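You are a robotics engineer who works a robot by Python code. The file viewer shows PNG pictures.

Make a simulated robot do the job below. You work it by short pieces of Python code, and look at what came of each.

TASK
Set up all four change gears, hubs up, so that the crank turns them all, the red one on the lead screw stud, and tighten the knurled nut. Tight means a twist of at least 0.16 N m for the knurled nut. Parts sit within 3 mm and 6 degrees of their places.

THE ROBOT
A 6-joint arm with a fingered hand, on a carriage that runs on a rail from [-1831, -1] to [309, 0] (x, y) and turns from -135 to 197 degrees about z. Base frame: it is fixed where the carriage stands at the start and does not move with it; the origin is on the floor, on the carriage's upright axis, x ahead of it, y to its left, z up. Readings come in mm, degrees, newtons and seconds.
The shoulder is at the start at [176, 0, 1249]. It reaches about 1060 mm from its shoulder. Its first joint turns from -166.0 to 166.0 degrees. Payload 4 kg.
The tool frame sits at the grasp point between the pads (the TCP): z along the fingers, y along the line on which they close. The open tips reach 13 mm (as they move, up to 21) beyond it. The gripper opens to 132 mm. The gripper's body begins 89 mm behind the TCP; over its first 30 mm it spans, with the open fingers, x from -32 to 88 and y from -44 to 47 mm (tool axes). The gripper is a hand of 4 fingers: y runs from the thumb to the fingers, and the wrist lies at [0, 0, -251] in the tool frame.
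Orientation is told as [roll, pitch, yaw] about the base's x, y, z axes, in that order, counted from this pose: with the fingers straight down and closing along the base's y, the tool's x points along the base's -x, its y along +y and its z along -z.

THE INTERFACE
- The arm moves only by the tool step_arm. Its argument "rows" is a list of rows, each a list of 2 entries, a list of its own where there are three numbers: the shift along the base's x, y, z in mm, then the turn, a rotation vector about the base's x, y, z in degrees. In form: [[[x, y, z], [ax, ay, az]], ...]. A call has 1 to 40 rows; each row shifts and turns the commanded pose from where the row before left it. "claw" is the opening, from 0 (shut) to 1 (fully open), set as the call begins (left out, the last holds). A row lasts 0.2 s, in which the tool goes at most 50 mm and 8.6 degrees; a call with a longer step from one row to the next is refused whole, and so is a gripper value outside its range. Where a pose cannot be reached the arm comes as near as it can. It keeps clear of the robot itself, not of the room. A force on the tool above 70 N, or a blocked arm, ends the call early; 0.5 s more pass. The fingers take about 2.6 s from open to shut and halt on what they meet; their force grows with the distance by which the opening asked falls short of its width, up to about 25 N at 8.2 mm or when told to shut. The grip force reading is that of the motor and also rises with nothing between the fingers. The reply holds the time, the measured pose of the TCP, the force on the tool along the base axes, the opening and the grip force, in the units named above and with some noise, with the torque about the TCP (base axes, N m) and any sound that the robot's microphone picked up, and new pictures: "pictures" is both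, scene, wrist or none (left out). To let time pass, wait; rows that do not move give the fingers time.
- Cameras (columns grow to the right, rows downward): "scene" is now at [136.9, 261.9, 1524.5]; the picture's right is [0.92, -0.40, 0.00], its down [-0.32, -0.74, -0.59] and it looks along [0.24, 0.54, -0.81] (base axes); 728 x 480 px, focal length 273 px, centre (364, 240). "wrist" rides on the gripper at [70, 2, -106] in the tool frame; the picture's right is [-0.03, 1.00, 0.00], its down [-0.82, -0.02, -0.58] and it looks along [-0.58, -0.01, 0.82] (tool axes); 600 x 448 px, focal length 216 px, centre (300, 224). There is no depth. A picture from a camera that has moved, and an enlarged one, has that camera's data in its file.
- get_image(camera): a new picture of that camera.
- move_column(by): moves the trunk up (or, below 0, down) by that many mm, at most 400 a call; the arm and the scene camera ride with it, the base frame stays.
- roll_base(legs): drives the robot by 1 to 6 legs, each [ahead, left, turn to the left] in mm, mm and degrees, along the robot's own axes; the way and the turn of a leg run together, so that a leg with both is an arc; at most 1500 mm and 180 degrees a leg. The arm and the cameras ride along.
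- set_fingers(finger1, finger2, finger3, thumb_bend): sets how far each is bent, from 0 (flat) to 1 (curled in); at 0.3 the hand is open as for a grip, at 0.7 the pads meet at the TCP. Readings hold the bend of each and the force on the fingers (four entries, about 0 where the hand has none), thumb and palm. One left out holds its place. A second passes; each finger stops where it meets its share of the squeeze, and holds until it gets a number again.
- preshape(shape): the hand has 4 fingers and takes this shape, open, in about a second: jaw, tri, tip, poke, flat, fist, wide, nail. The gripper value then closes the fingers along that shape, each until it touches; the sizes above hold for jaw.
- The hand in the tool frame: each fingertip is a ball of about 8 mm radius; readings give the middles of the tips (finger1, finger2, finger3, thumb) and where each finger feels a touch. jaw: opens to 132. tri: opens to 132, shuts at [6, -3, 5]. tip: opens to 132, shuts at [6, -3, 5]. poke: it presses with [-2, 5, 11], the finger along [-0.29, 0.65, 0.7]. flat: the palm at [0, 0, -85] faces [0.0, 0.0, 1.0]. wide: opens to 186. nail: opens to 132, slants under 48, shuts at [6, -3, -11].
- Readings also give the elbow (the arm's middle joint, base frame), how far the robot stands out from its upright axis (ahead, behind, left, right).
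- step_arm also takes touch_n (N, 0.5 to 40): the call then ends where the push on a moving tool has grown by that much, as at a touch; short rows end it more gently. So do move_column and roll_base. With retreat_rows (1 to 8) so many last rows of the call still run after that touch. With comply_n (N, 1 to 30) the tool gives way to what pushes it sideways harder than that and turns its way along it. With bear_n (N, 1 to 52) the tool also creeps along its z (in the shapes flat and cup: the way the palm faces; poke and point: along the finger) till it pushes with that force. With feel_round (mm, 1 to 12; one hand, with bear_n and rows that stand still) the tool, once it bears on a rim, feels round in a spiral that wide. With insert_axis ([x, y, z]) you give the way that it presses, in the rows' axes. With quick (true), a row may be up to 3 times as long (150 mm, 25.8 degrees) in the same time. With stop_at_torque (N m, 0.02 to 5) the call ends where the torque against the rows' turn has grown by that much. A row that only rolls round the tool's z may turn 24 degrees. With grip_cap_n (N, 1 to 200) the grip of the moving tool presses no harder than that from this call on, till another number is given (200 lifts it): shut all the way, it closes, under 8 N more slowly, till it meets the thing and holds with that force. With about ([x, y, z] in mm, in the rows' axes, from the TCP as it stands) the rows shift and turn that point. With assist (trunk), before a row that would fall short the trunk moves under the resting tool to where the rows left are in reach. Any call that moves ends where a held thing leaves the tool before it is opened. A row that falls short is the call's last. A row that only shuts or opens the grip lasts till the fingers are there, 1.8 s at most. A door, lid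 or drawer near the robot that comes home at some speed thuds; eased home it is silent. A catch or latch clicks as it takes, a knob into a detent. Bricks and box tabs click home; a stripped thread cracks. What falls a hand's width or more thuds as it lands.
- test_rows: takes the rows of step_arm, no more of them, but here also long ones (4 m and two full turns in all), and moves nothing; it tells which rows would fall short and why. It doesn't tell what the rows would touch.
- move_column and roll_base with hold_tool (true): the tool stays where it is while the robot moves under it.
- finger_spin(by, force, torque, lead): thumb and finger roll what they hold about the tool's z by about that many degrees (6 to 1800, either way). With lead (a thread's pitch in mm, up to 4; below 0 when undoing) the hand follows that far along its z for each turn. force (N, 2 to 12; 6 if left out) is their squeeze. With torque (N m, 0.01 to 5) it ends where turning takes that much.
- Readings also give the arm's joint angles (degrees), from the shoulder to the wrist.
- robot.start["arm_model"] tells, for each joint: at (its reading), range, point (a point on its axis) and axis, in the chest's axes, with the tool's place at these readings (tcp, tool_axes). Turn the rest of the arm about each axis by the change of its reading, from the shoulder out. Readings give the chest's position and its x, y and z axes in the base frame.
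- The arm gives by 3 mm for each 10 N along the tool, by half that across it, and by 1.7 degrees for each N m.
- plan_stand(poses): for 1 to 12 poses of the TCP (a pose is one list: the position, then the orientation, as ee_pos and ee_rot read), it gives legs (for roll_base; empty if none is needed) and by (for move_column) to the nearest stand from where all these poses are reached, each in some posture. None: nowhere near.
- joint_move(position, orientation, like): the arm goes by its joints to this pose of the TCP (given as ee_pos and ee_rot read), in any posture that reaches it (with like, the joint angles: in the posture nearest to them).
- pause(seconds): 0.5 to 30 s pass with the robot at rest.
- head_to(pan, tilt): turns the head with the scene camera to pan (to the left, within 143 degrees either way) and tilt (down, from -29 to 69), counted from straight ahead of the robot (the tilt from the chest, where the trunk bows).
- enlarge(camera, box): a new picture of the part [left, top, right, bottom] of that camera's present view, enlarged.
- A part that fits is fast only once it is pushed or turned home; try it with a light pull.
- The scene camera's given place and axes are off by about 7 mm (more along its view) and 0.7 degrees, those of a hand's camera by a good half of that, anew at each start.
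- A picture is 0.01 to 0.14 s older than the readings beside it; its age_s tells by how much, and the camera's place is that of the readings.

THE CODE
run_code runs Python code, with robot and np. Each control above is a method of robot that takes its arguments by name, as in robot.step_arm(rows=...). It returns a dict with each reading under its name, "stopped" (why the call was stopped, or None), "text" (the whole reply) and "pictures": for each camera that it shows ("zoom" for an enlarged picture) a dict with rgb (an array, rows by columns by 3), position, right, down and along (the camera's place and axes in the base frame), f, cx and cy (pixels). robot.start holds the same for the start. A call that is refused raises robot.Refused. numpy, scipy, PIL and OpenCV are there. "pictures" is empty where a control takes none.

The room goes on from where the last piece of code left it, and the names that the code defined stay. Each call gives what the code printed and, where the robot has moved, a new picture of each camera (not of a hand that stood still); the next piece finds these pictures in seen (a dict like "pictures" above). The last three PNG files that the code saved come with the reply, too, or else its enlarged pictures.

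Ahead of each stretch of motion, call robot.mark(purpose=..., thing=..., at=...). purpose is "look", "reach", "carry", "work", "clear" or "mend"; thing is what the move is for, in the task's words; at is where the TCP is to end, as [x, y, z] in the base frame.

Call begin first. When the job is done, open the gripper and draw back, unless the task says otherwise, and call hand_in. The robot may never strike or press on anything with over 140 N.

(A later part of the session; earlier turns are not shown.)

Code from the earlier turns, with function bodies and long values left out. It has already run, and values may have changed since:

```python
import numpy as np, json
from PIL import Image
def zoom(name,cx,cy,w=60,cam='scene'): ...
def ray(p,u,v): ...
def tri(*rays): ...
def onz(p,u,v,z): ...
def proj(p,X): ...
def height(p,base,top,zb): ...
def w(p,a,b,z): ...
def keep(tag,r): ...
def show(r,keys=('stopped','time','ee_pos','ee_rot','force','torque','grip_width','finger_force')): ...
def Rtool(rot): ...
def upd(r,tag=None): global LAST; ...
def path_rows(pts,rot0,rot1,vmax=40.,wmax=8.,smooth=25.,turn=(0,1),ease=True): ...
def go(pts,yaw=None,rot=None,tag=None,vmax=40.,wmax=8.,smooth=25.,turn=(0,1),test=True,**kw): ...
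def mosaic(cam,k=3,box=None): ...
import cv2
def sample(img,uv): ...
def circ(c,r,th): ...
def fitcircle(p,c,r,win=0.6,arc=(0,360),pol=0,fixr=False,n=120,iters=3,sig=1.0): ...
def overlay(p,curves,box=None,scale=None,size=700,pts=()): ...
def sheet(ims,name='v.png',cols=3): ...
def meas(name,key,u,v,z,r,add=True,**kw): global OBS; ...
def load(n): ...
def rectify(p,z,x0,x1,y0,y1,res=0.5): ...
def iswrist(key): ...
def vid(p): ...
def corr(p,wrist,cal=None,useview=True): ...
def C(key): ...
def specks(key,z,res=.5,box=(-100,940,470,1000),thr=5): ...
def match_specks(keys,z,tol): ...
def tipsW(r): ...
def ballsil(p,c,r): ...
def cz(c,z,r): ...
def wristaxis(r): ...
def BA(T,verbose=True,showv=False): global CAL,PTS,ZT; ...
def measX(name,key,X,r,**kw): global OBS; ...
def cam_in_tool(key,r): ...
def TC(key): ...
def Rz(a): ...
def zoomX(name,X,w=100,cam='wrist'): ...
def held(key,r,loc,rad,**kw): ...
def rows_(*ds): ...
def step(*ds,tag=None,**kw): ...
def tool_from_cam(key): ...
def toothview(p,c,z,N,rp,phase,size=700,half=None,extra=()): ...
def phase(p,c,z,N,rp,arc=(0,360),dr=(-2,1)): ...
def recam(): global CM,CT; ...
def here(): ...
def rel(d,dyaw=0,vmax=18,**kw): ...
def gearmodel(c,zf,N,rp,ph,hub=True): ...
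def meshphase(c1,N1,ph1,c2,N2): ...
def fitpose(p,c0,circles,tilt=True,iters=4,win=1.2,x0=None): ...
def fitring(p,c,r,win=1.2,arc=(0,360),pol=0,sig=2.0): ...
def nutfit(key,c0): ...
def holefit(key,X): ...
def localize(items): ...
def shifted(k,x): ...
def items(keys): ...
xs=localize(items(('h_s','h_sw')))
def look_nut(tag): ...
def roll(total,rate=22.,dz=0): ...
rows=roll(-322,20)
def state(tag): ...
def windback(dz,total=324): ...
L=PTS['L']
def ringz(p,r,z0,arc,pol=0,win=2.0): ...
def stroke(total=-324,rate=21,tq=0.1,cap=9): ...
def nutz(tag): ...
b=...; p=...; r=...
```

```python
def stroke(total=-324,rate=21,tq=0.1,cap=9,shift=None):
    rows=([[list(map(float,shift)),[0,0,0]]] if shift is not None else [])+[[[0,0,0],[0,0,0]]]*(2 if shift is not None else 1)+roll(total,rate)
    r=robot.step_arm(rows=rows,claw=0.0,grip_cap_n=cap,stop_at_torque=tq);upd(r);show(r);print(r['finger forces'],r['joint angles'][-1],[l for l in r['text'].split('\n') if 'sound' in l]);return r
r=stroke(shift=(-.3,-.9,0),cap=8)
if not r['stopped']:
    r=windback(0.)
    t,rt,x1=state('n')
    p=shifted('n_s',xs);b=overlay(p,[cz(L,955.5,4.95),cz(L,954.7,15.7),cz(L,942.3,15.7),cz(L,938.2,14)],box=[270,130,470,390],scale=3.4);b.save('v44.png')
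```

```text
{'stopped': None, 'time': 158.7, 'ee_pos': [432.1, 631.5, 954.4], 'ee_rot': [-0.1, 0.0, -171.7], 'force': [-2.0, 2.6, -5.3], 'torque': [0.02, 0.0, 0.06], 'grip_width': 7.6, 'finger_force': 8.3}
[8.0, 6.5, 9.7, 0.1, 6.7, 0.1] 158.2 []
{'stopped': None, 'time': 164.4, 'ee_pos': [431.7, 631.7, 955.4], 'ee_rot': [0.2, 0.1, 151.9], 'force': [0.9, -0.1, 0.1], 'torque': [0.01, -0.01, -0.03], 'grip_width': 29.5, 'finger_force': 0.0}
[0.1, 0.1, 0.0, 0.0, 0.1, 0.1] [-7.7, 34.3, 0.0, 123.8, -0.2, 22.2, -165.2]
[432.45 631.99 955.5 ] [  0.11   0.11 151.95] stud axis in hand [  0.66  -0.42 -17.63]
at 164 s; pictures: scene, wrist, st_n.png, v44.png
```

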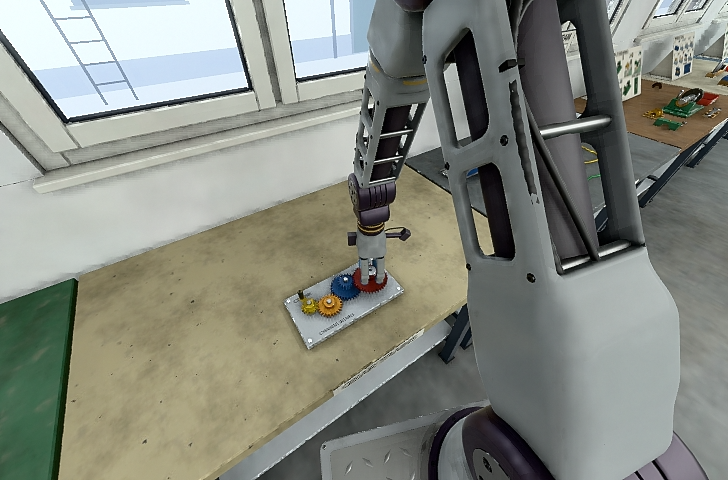

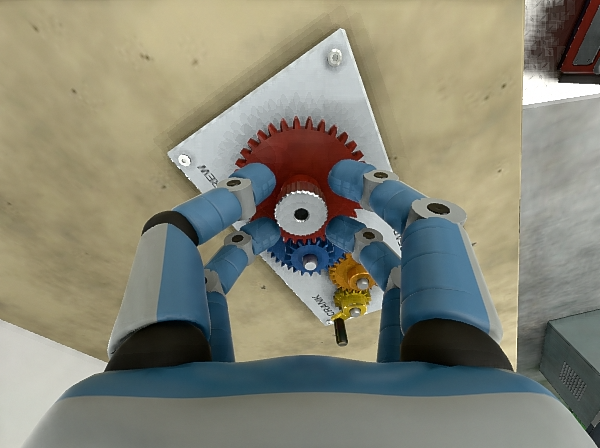

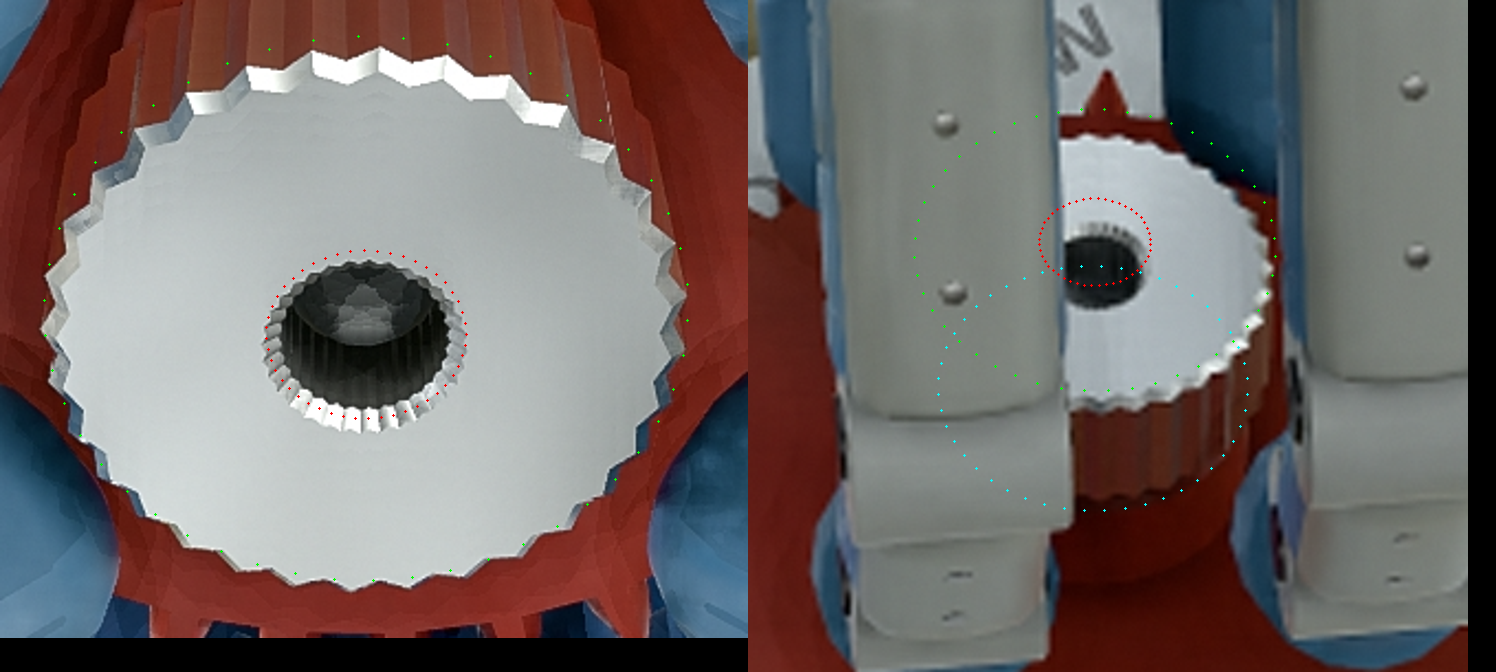

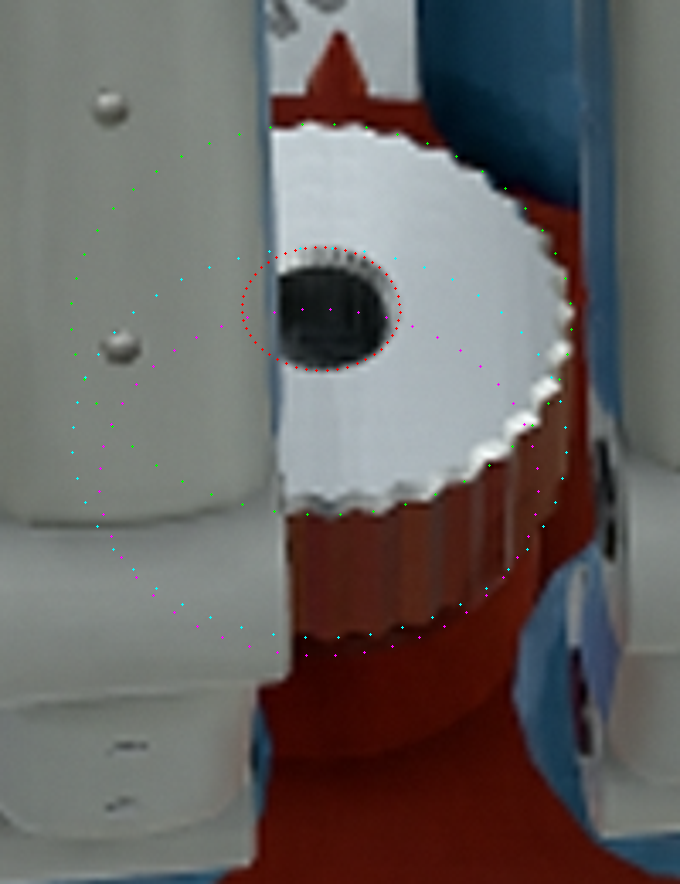

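```python
rows=[[[0,0,0],[0,0,0]],[[0,0,-.6],[0,0,-4]]]+roll(-320,13)
r=robot.step_arm(rows=rows,claw=0.0,grip_cap_n=9,stop_at_torque=0.1);upd(r);print(r['text'])
```

```text
time: 171.3
ee_pos: [433.2, 631.5, 952.8]
ee_rot: [0.2, 0.1, -172.4]
force: [5.4, -0.5, 0.5]
torque: [0.0, 0.06, 0.05]
grip_width: 5.7
finger_force: 8.8
shape: tri
bend: [0.72, 0.68, 0.67, 0.71]
finger forces: [10.7, 7.2, 9.4, 0.0, 5.7, 0.0]
fingertips: [[17.8, 4.0, 3.4], [-18.5, 12.2, 3.3], [-17.8, -15.0, 4.9], [19.4, -4.7, 3.2]]
touch: [[13.2, 3.3, 3.2], [-13.4, 8.6, 4.1], [-14.8, -10.5, 5.8], [13.6, -3.2, 2.8]]
joint angles: [-7.6, 34.5, 0.0, 123.8, -0.4, 21.8, 159.2]
elbow: [392.0, 460.2, 1538.1]
joints allow a turn about the tool's z of: [10.0, -330.0]
trunk travel left (down, up): [-527.0, 101.0]
robot x, y, heading: [252.9, -3.9, 69.0]
stands out: [713.0, 959.0, 2203.0, 315.0]
chest position: [328.1, 194.2, 1211.9]
chest axes: [[0.3614, 0.9324, -0.0001], [-0.9324, 0.3614, 0.0002], [0.0002, 0.0, 1.0]]
head pan, tilt: [-11.9, 44.9]
at 171 s; pictures: scene, wrist
```

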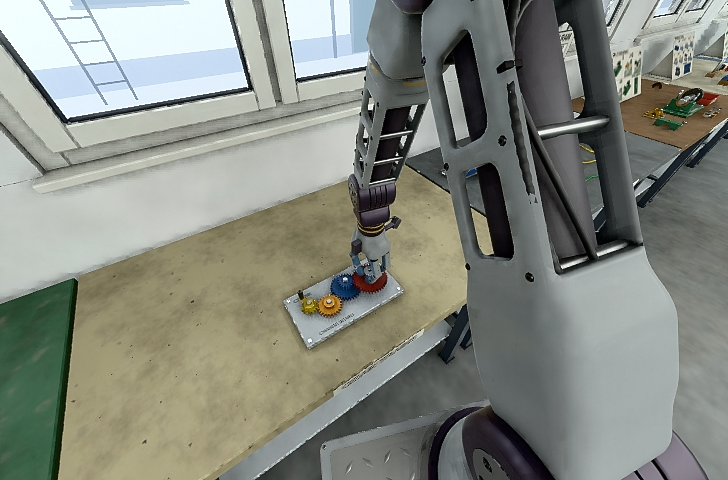

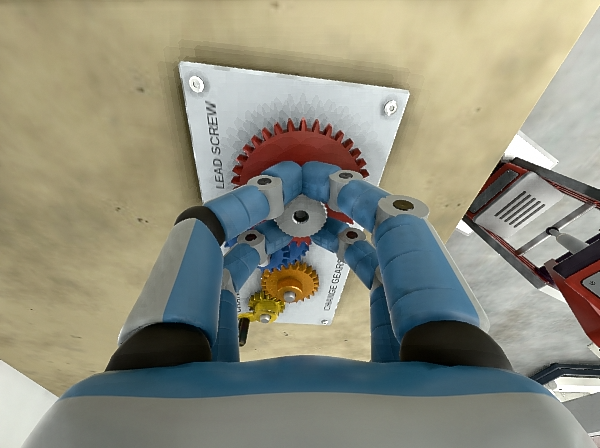

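```python
t,rt,x1=state('o')
p=shifted('o_s',xs);b=overlay(p,[cz(L,954.4,4.95),cz(L,953.6,15.7),cz(L,941.2,15.7),cz(L,938.2,14)],box=[270,130,470,390],scale=3.4);b.save('v45.png')
```

```text
[432.87 631.37 952.81] [   0.07    0.1  -172.42] stud axis in hand [  1.19  -0.83 -15.33]
at 171 s; pictures: st_o.png, v45.png
```

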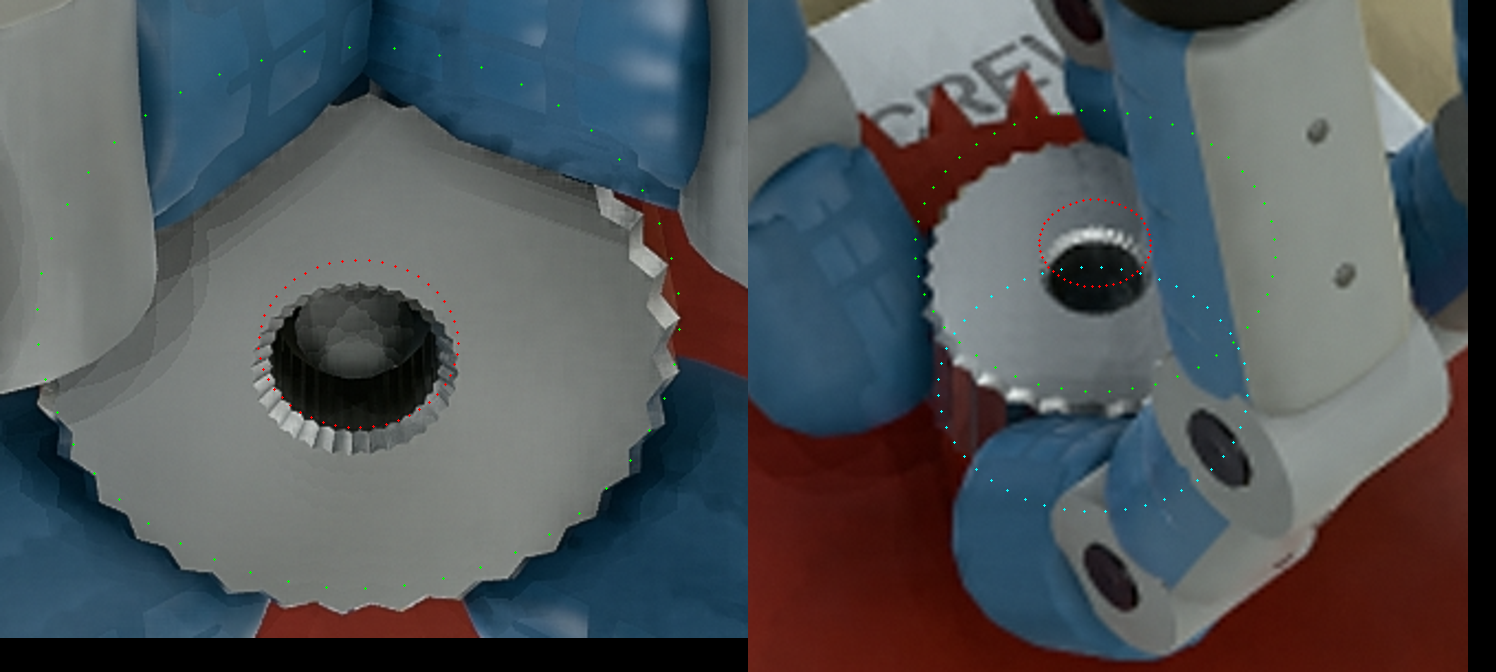

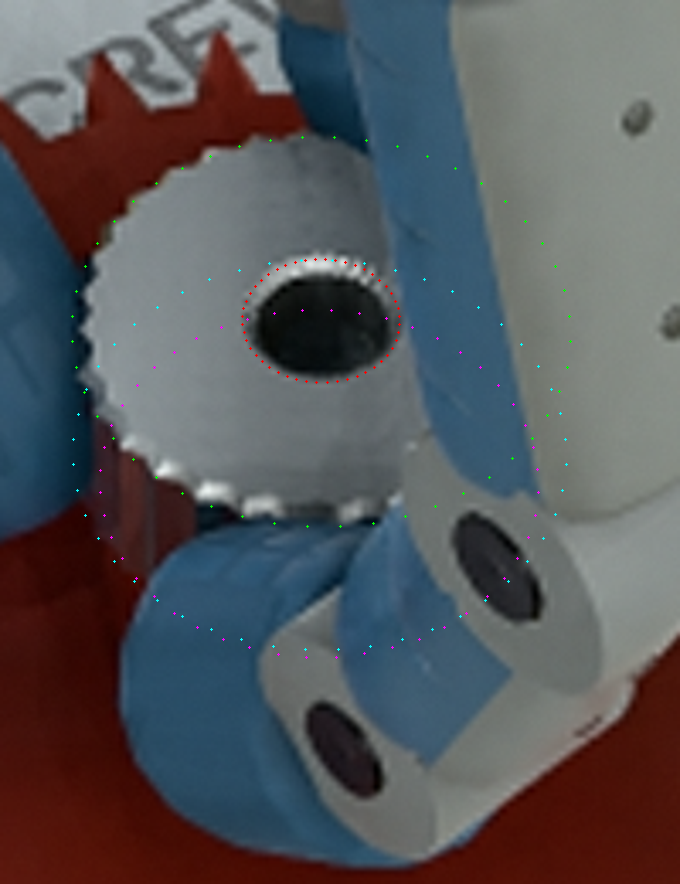

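```python
r=windback(0.)
t,rt,x1=state('p')
```

```text
{'stopped': None, 'time': 176.6, 'ee_pos': [433.2, 632.4, 954.2], 'ee_rot': [0.3, 0.2, 152.0], 'force': [-0.9, -0.4, 0.0], 'torque': [0.01, -0.01, 0.0], 'grip_width': 29.5, 'finger_force': 0.1}
[0.0, 0.0, 0.1, 0.0, 0.0, 0.0] [-7.7, 34.5, 0.0, 123.5, -0.4, 22.4, -165.2]
[431.04 633.13 954.35] [  0.27   0.23 152.05] stud axis in hand [  0.39   0.57 -16.27]
at 177 s; pictures: scene, wrist, st_p.png
```

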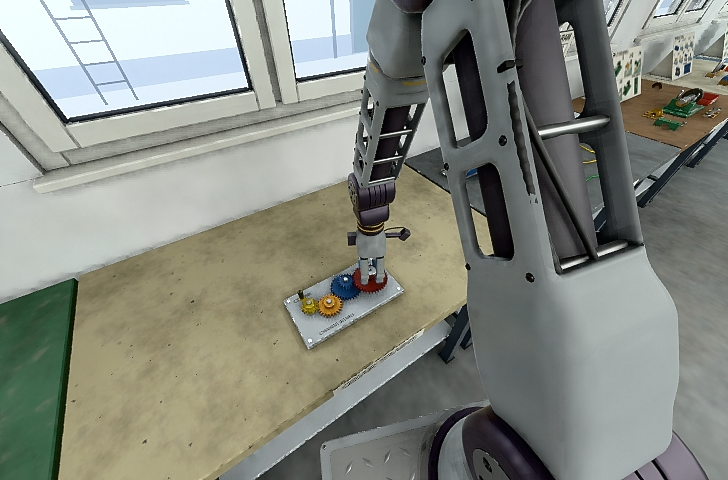

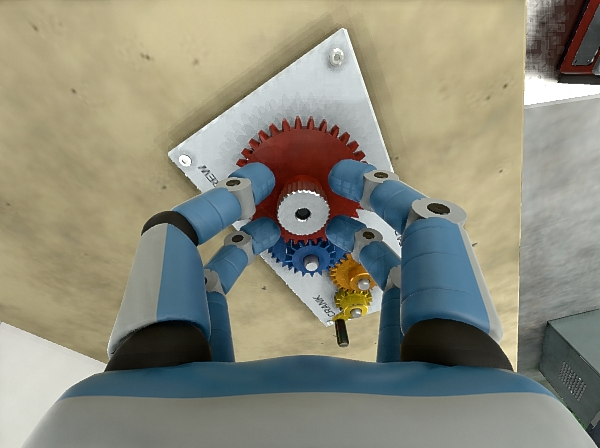

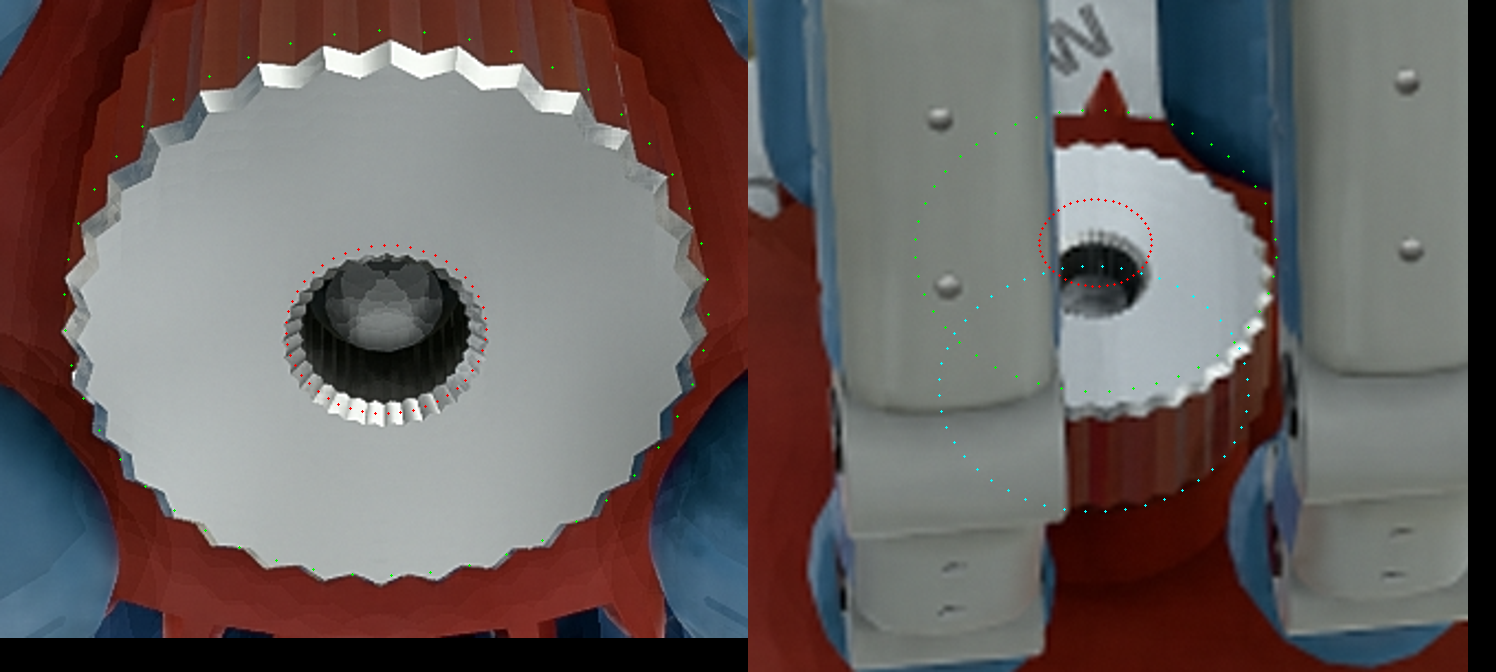

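```python
rows=[[[-.5,-.3,-.6],[0,0,0]],[[0,0,0],[0,0,0]],[[0,0,0],[0,0,0]]]+roll(-322,11)
r=robot.step_arm(rows=rows,claw=0.0,grip_cap_n=11,stop_at_torque=0.12);upd(r);print(r['text'])
t,rt,x1=state('q')
p=shifted('q_s',xs);b=overlay(p,[cz(L,953.4,4.95),cz(L,952.6,15.7),cz(L,940.2,15.7),cz(L,938.2,14)],box=[270,130,470,390],scale=3.4);b.save('v46.png')
```

```text
time: 181.9
ee_pos: [432.2, 634.1, 952.2]
ee_rot: [0.5, 0.2, -22.3]
force: [1.7, 2.0, -0.3]
torque: [0.0, 0.0, -0.16]
grip_width: 7.7
finger_force: 10.8
shape: tri
bend: [0.71, 0.71, 0.68, 0.68]
finger forces: [16.1, 18.0, 11.2, 0.0, 11.2, 0.0]
fingertips: [[18.0, 6.9, 3.9], [-17.8, 6.9, 3.7], [-17.2, -11.4, 4.1], [19.5, -8.2, 3.4]]
touch: [[14.1, 4.2, 4.3], [-13.9, 5.4, 5.0], [-14.1, -8.9, 4.3], [14.9, -5.9, 3.0]]
joint angles: [-7.7, 34.6, 0.0, 123.9, 0.4, 21.0, 8.4]
elbow: [393.6, 460.6, 1537.9]
joints allow a turn about the tool's z of: [160.0, -180.0]
trunk travel left (down, up): [-527.0, 101.0]
robot x, y, heading: [252.9, -3.9, 69.0]
stands out: [707.0, 959.0, 2203.0, 315.0]
chest position: [327.9, 194.2, 1211.9]
chest axes: [[0.3614, 0.9324, -0.0001], [-0.9324, 0.3614, 0.0], [0.0, 0.0001, 1.0]]
head pan, tilt: [-11.9, 44.9]
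stopped in row 22: the torque grew by the amount asked; the commanded pose is now the measured one
[431.86 635.06 952.65] [  0.54   0.14 -22.25] stud axis in hand [  0.13  -1.72 -14.38]
at 182 s; pictures: scene, wrist, st_q.png, v46.png
```

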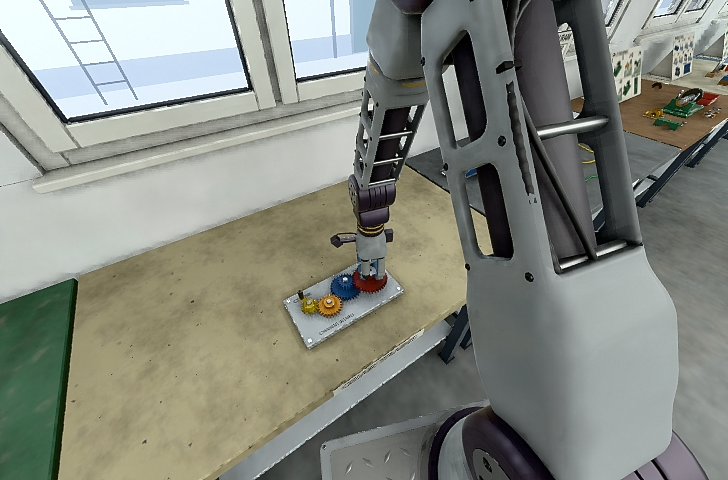

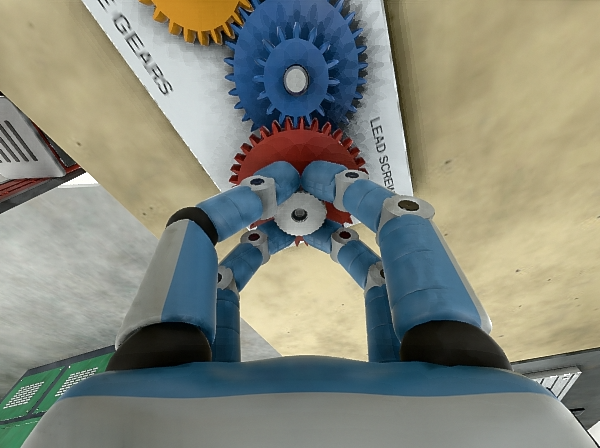

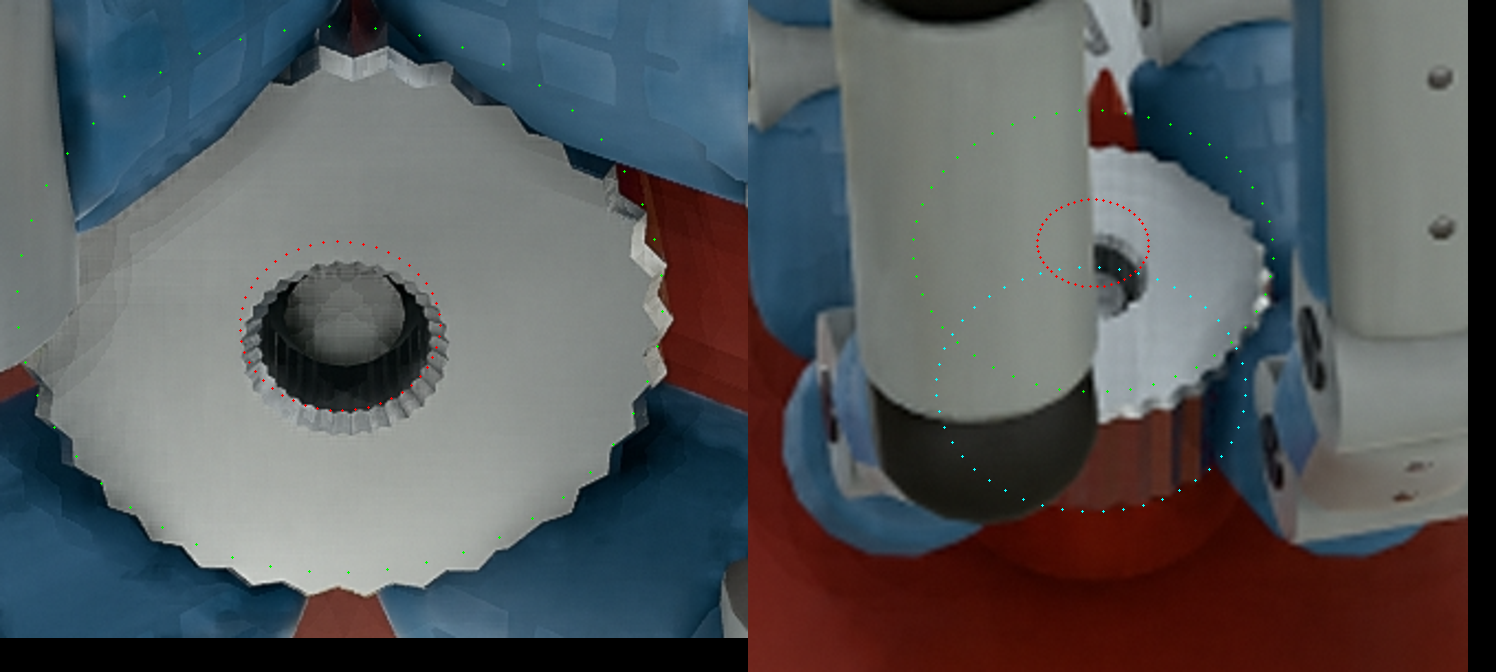

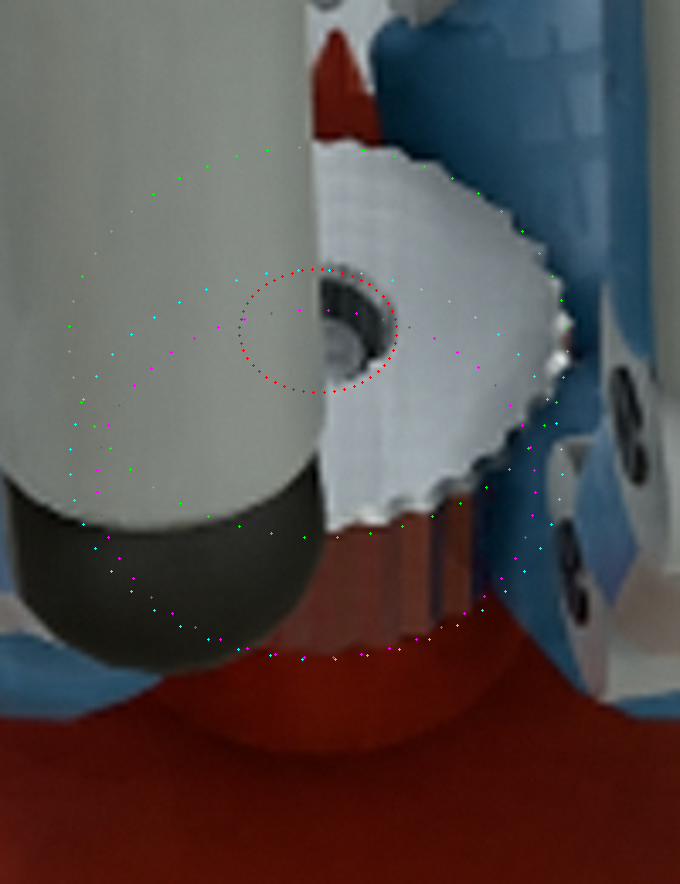

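```python
def knurl(tag):
    t,rt=here();zoomX(tag,t+[0,0,-2],110);return tag
hist=[]
for k in range(8):
    r=robot.step_arm(rows=[[[0,0,0],[0,0,-1.5]]]*2);upd(r)
    hist.append((r['ee_rot'][2],r['torque'][2]));print(r['time'],r['ee_rot'][2],r['torque'],r['force'],r['finger forces'],r['stopped'],[l for l in r['text'].split('\n') if 'sound' in l.lower()])
    if r['torque'][2]>0.25 or r['stopped']: break
t,rt,x1=state('r')
```

```text
182.6 -25.2 [-0.04, 0.01, 0.03] [1.6, 2.2, 1.1] [16.4, 17.0, 12.5, 0.1, 10.2, 0.0] None []
183.3 -28.0 [0.05, 0.01, 0.14] [2.6, 1.9, 0.2] [18.6, 15.0, 15.7, 0.0, 9.7, 0.0] None []
183.9 -30.7 [0.04, -0.02, 0.25] [1.8, 2.7, 0.7] [21.5, 13.2, 20.1, 0.0, 9.5, 0.0] None []
184.6 -33.7 [0.0, -0.03, 0.32] [0.9, 0.7, -0.1] [24.0, 11.1, 26.3, 0.0, 10.5, 0.0] None []
[430.35 633.54 952.27] [  0.39   0.21 -33.8 ] stud axis in hand [  0.48  -1.68 -14.57]
at 185 s; pictures: scene, wrist, st_r.png
```

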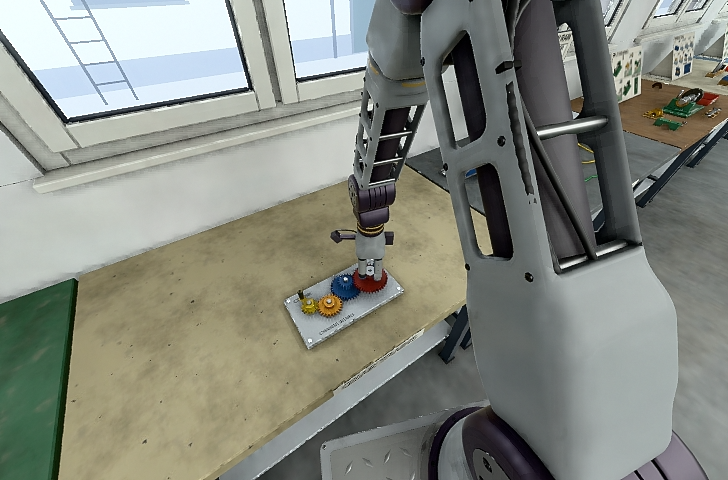

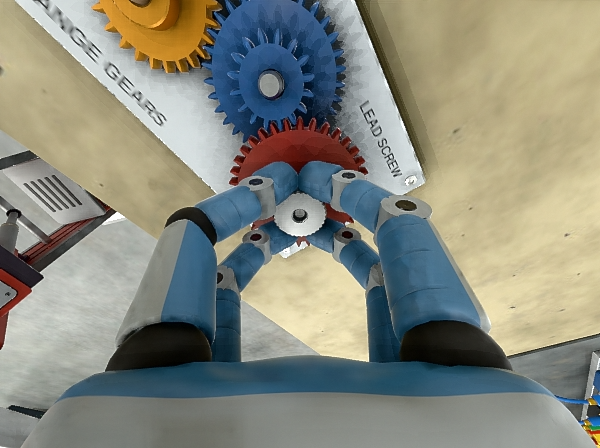

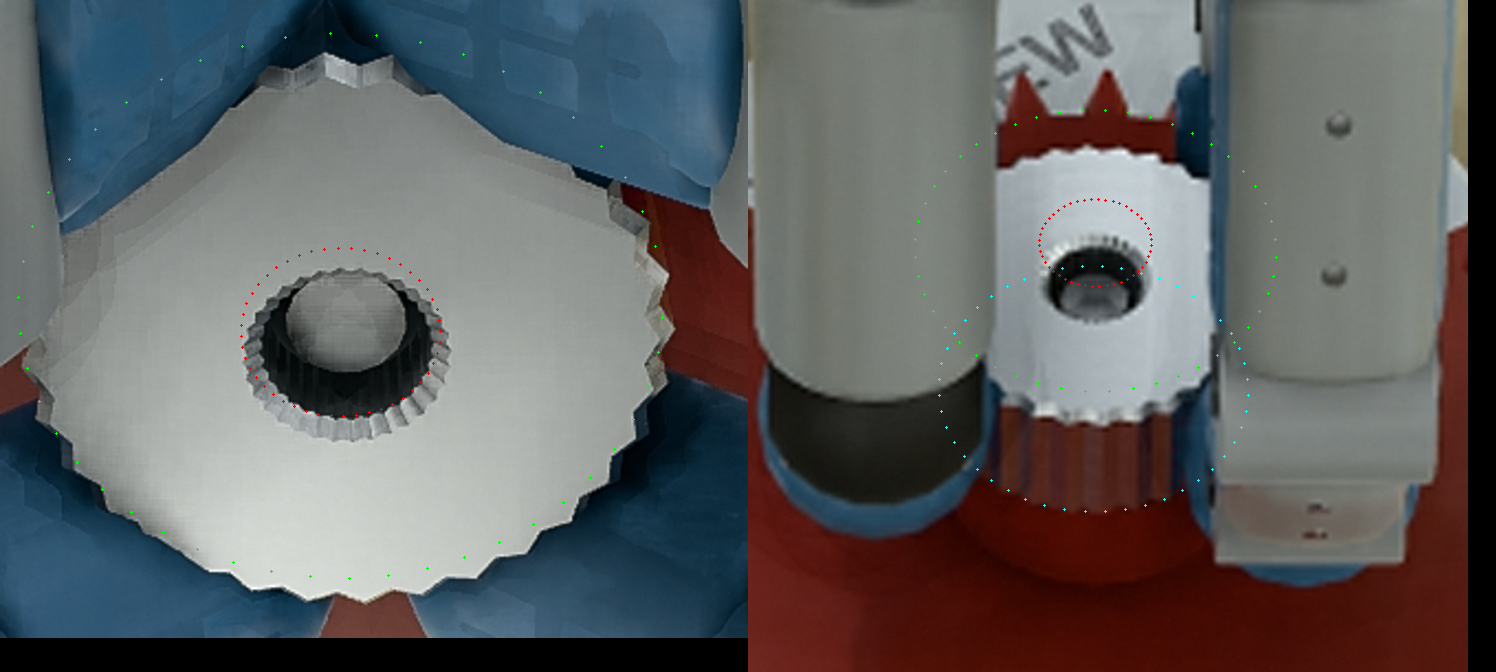

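```python
robot.mark(purpose='clear',thing='knurled nut',at=[425,625,1075])
r=step((0,0,.1),(0,0,.2),(0,0,1),(0,0,8),(0,0,18),(-1,-2,26),(-2,-3,28),(-2,-3,24),(-1,-1,13),(0,0,5),claw=1.0);print(r['text'])
zoomX('fin_w',PTS['S3']+[-15,-10,-25],300);zoomX('fin_s',PTS['S3']+[-15,-12,-20],125,'scene');zoomX('fin_n',PTS['L']+[-20,5,-22],66,'scene')
```

```text
{'stopped': None, 'time': 187.8, 'ee_pos': [425.5, 623.6, 1075.9], 'ee_rot': [0.5, 0.2, -34.2], 'force': [-0.8, 0.1, -1.0], 'torque': [0.04, -0.01, -0.02], 'grip_width': 130.9, 'finger_force': 0.1}
time: 187.8
ee_pos: [425.5, 623.6, 1075.9]
ee_rot: [0.5, 0.2, -34.2]
force: [-0.8, 0.1, -1.0]
torque: [0.04, -0.01, -0.02]
grip_width: 130.9
finger_force: 0.1
shape: tri
bend: [0.3, 0.3, 0.3, 0.31]
finger forces: [0.1, 0.1, 0.0, 0.1, 0.0, 0.0]
fingertips: [[18.1, 74.0, 5.0], [-18.5, 74.0, 5.0], [-18.6, -73.8, 4.5], [18.1, -74.2, 5.6]]
joint angles: [-8.3, 18.9, 0.0, 123.4, 0.0, 37.1, 21.3]
elbow: [367.0, 366.0, 1599.2]
joints allow a turn about the tool's z of: [150.0, -190.0]
trunk travel left (down, up): [-527.0, 101.0]
robot x, y, heading: [252.8, -3.9, 69.0]
stands out: [731.0, 959.0, 2203.0, 315.0]
chest position: [327.9, 194.2, 1211.9]
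chest axes: [[0.3611, 0.9325, 0.0], [-0.9325, 0.3611, 0.0], [0.0, 0.0, 1.0]]
head pan, tilt: [-11.9, 44.9]
at 188 s; pictures: scene, wrist, 604_zoom.png, 606_zoom.png, 608_zoom.png
```

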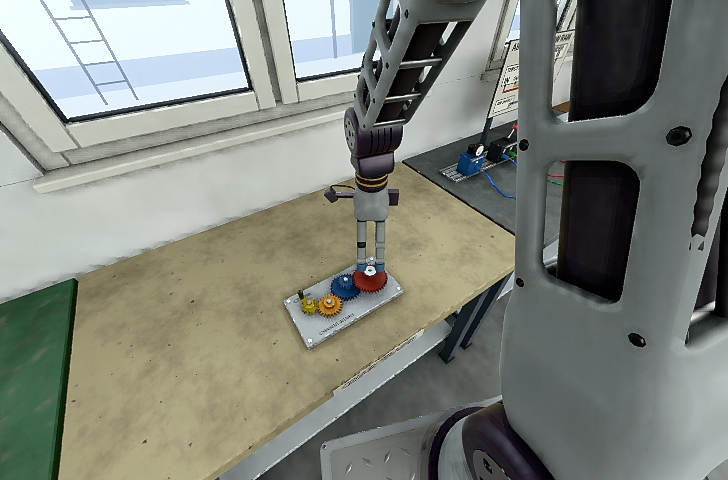

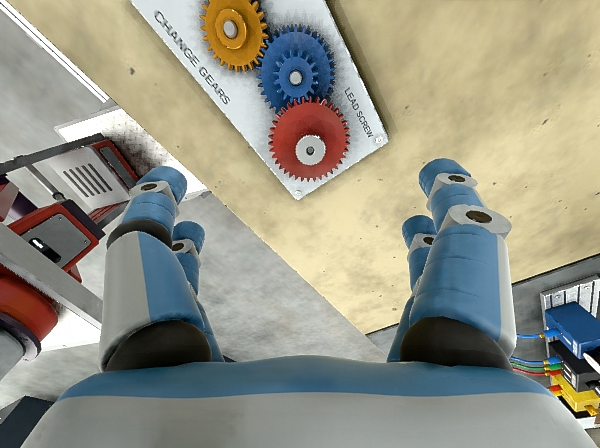

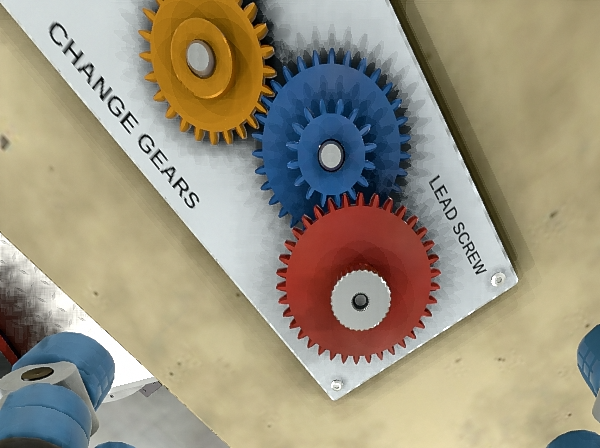

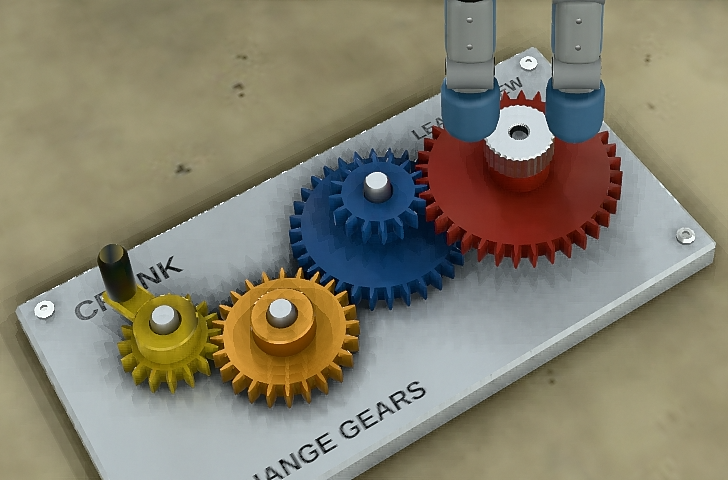

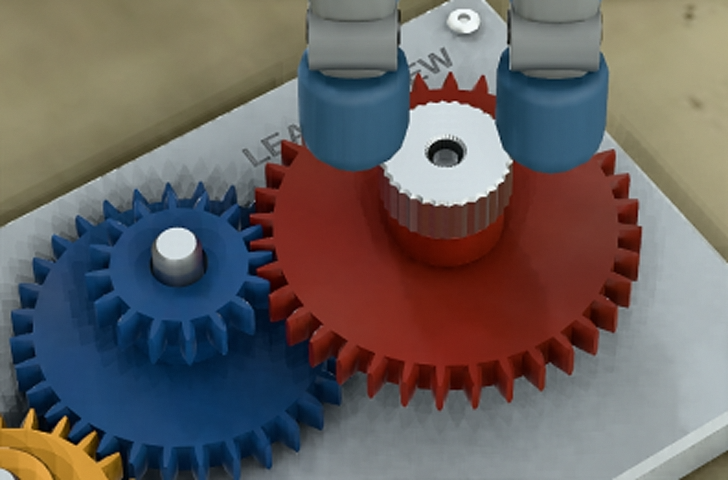

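```python
zoomX('fin_a',(PTS['C']+PTS['S2'])/2+[5,0,-12],60,'scene');zoomX('fin_b',PTS['L']+[0,0,-2],60,'scene')
pa=shifted('fin_a',xs);pn=shifted('fin_n',xs)
a=overlay(pa,[cz(PTS['C'],905,16.9),cz(PTS['C'],916.2,14),cz(PTS['S2'],905,26.9),cz(PTS['S2'],916.2,14)],box=[60,60,680,440],scale=1.4)
b=overlay(pn,[cz(PTS['S3'],905,36.9),cz(PTS['S3'],926,16.9),cz(L,927,41.9),cz(L,953.9,4.95)],box=[0,40,680,470],scale=1.3)
ims=[Image.fromarray(rectify(shifted(k,xs),953.2,L[0]-20,L[0]+20,L[1]-20,L[1]+20,.08)) for k in ('r_s','fin_b')]
for k in ('r_s','fin_b'):
    p=shifted(k,xs);print(k,[round(phase(p,L,953.3,N,15.4,arc=(215,275),dr=(-.3,.3)),2) for N in (30,32,36)])
sheet([a,b]+ims,'v47.png',cols=2)
```

```text
r_s [np.float64(-3.92), np.float64(1.19), np.float64(-1.76)]
fin_b [np.float64(-1.45), np.float64(2.96), np.float64(0.19)]
at 188 s; pictures: v47.png
```

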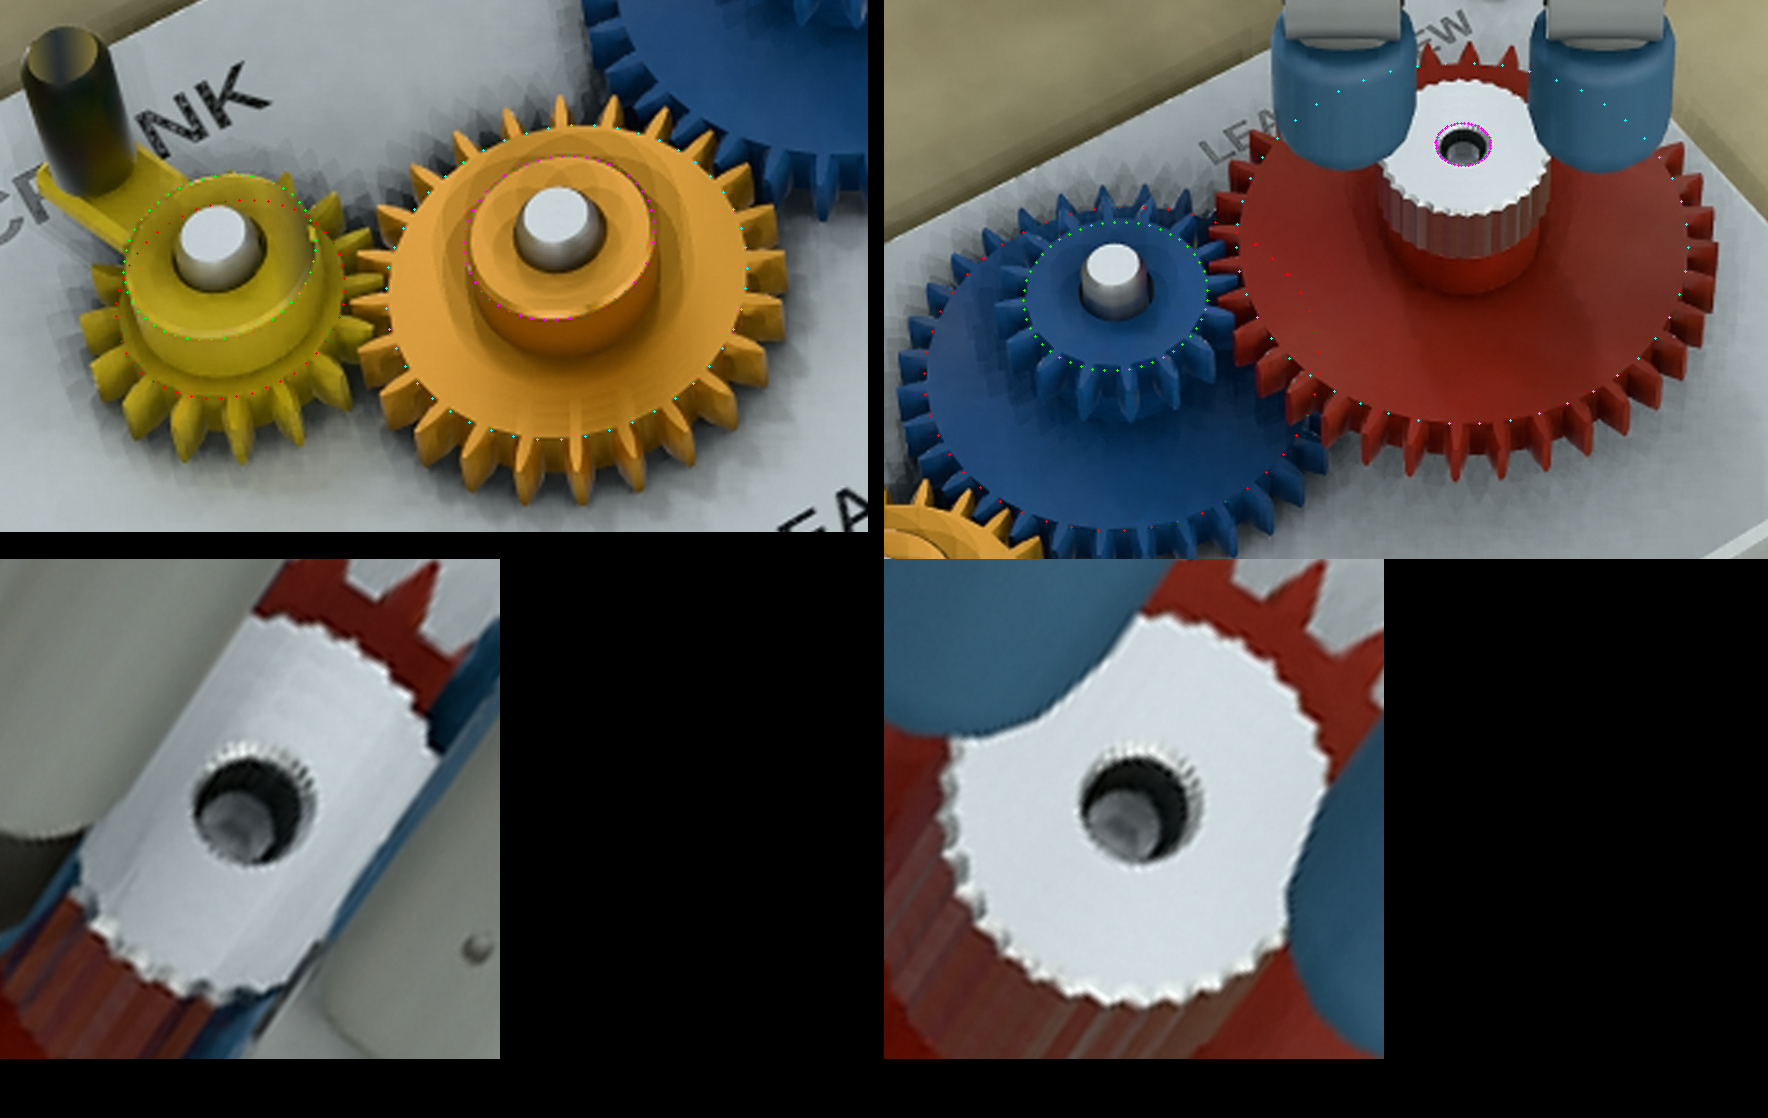

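Request:
hand_in()

```text
Handed in.
```

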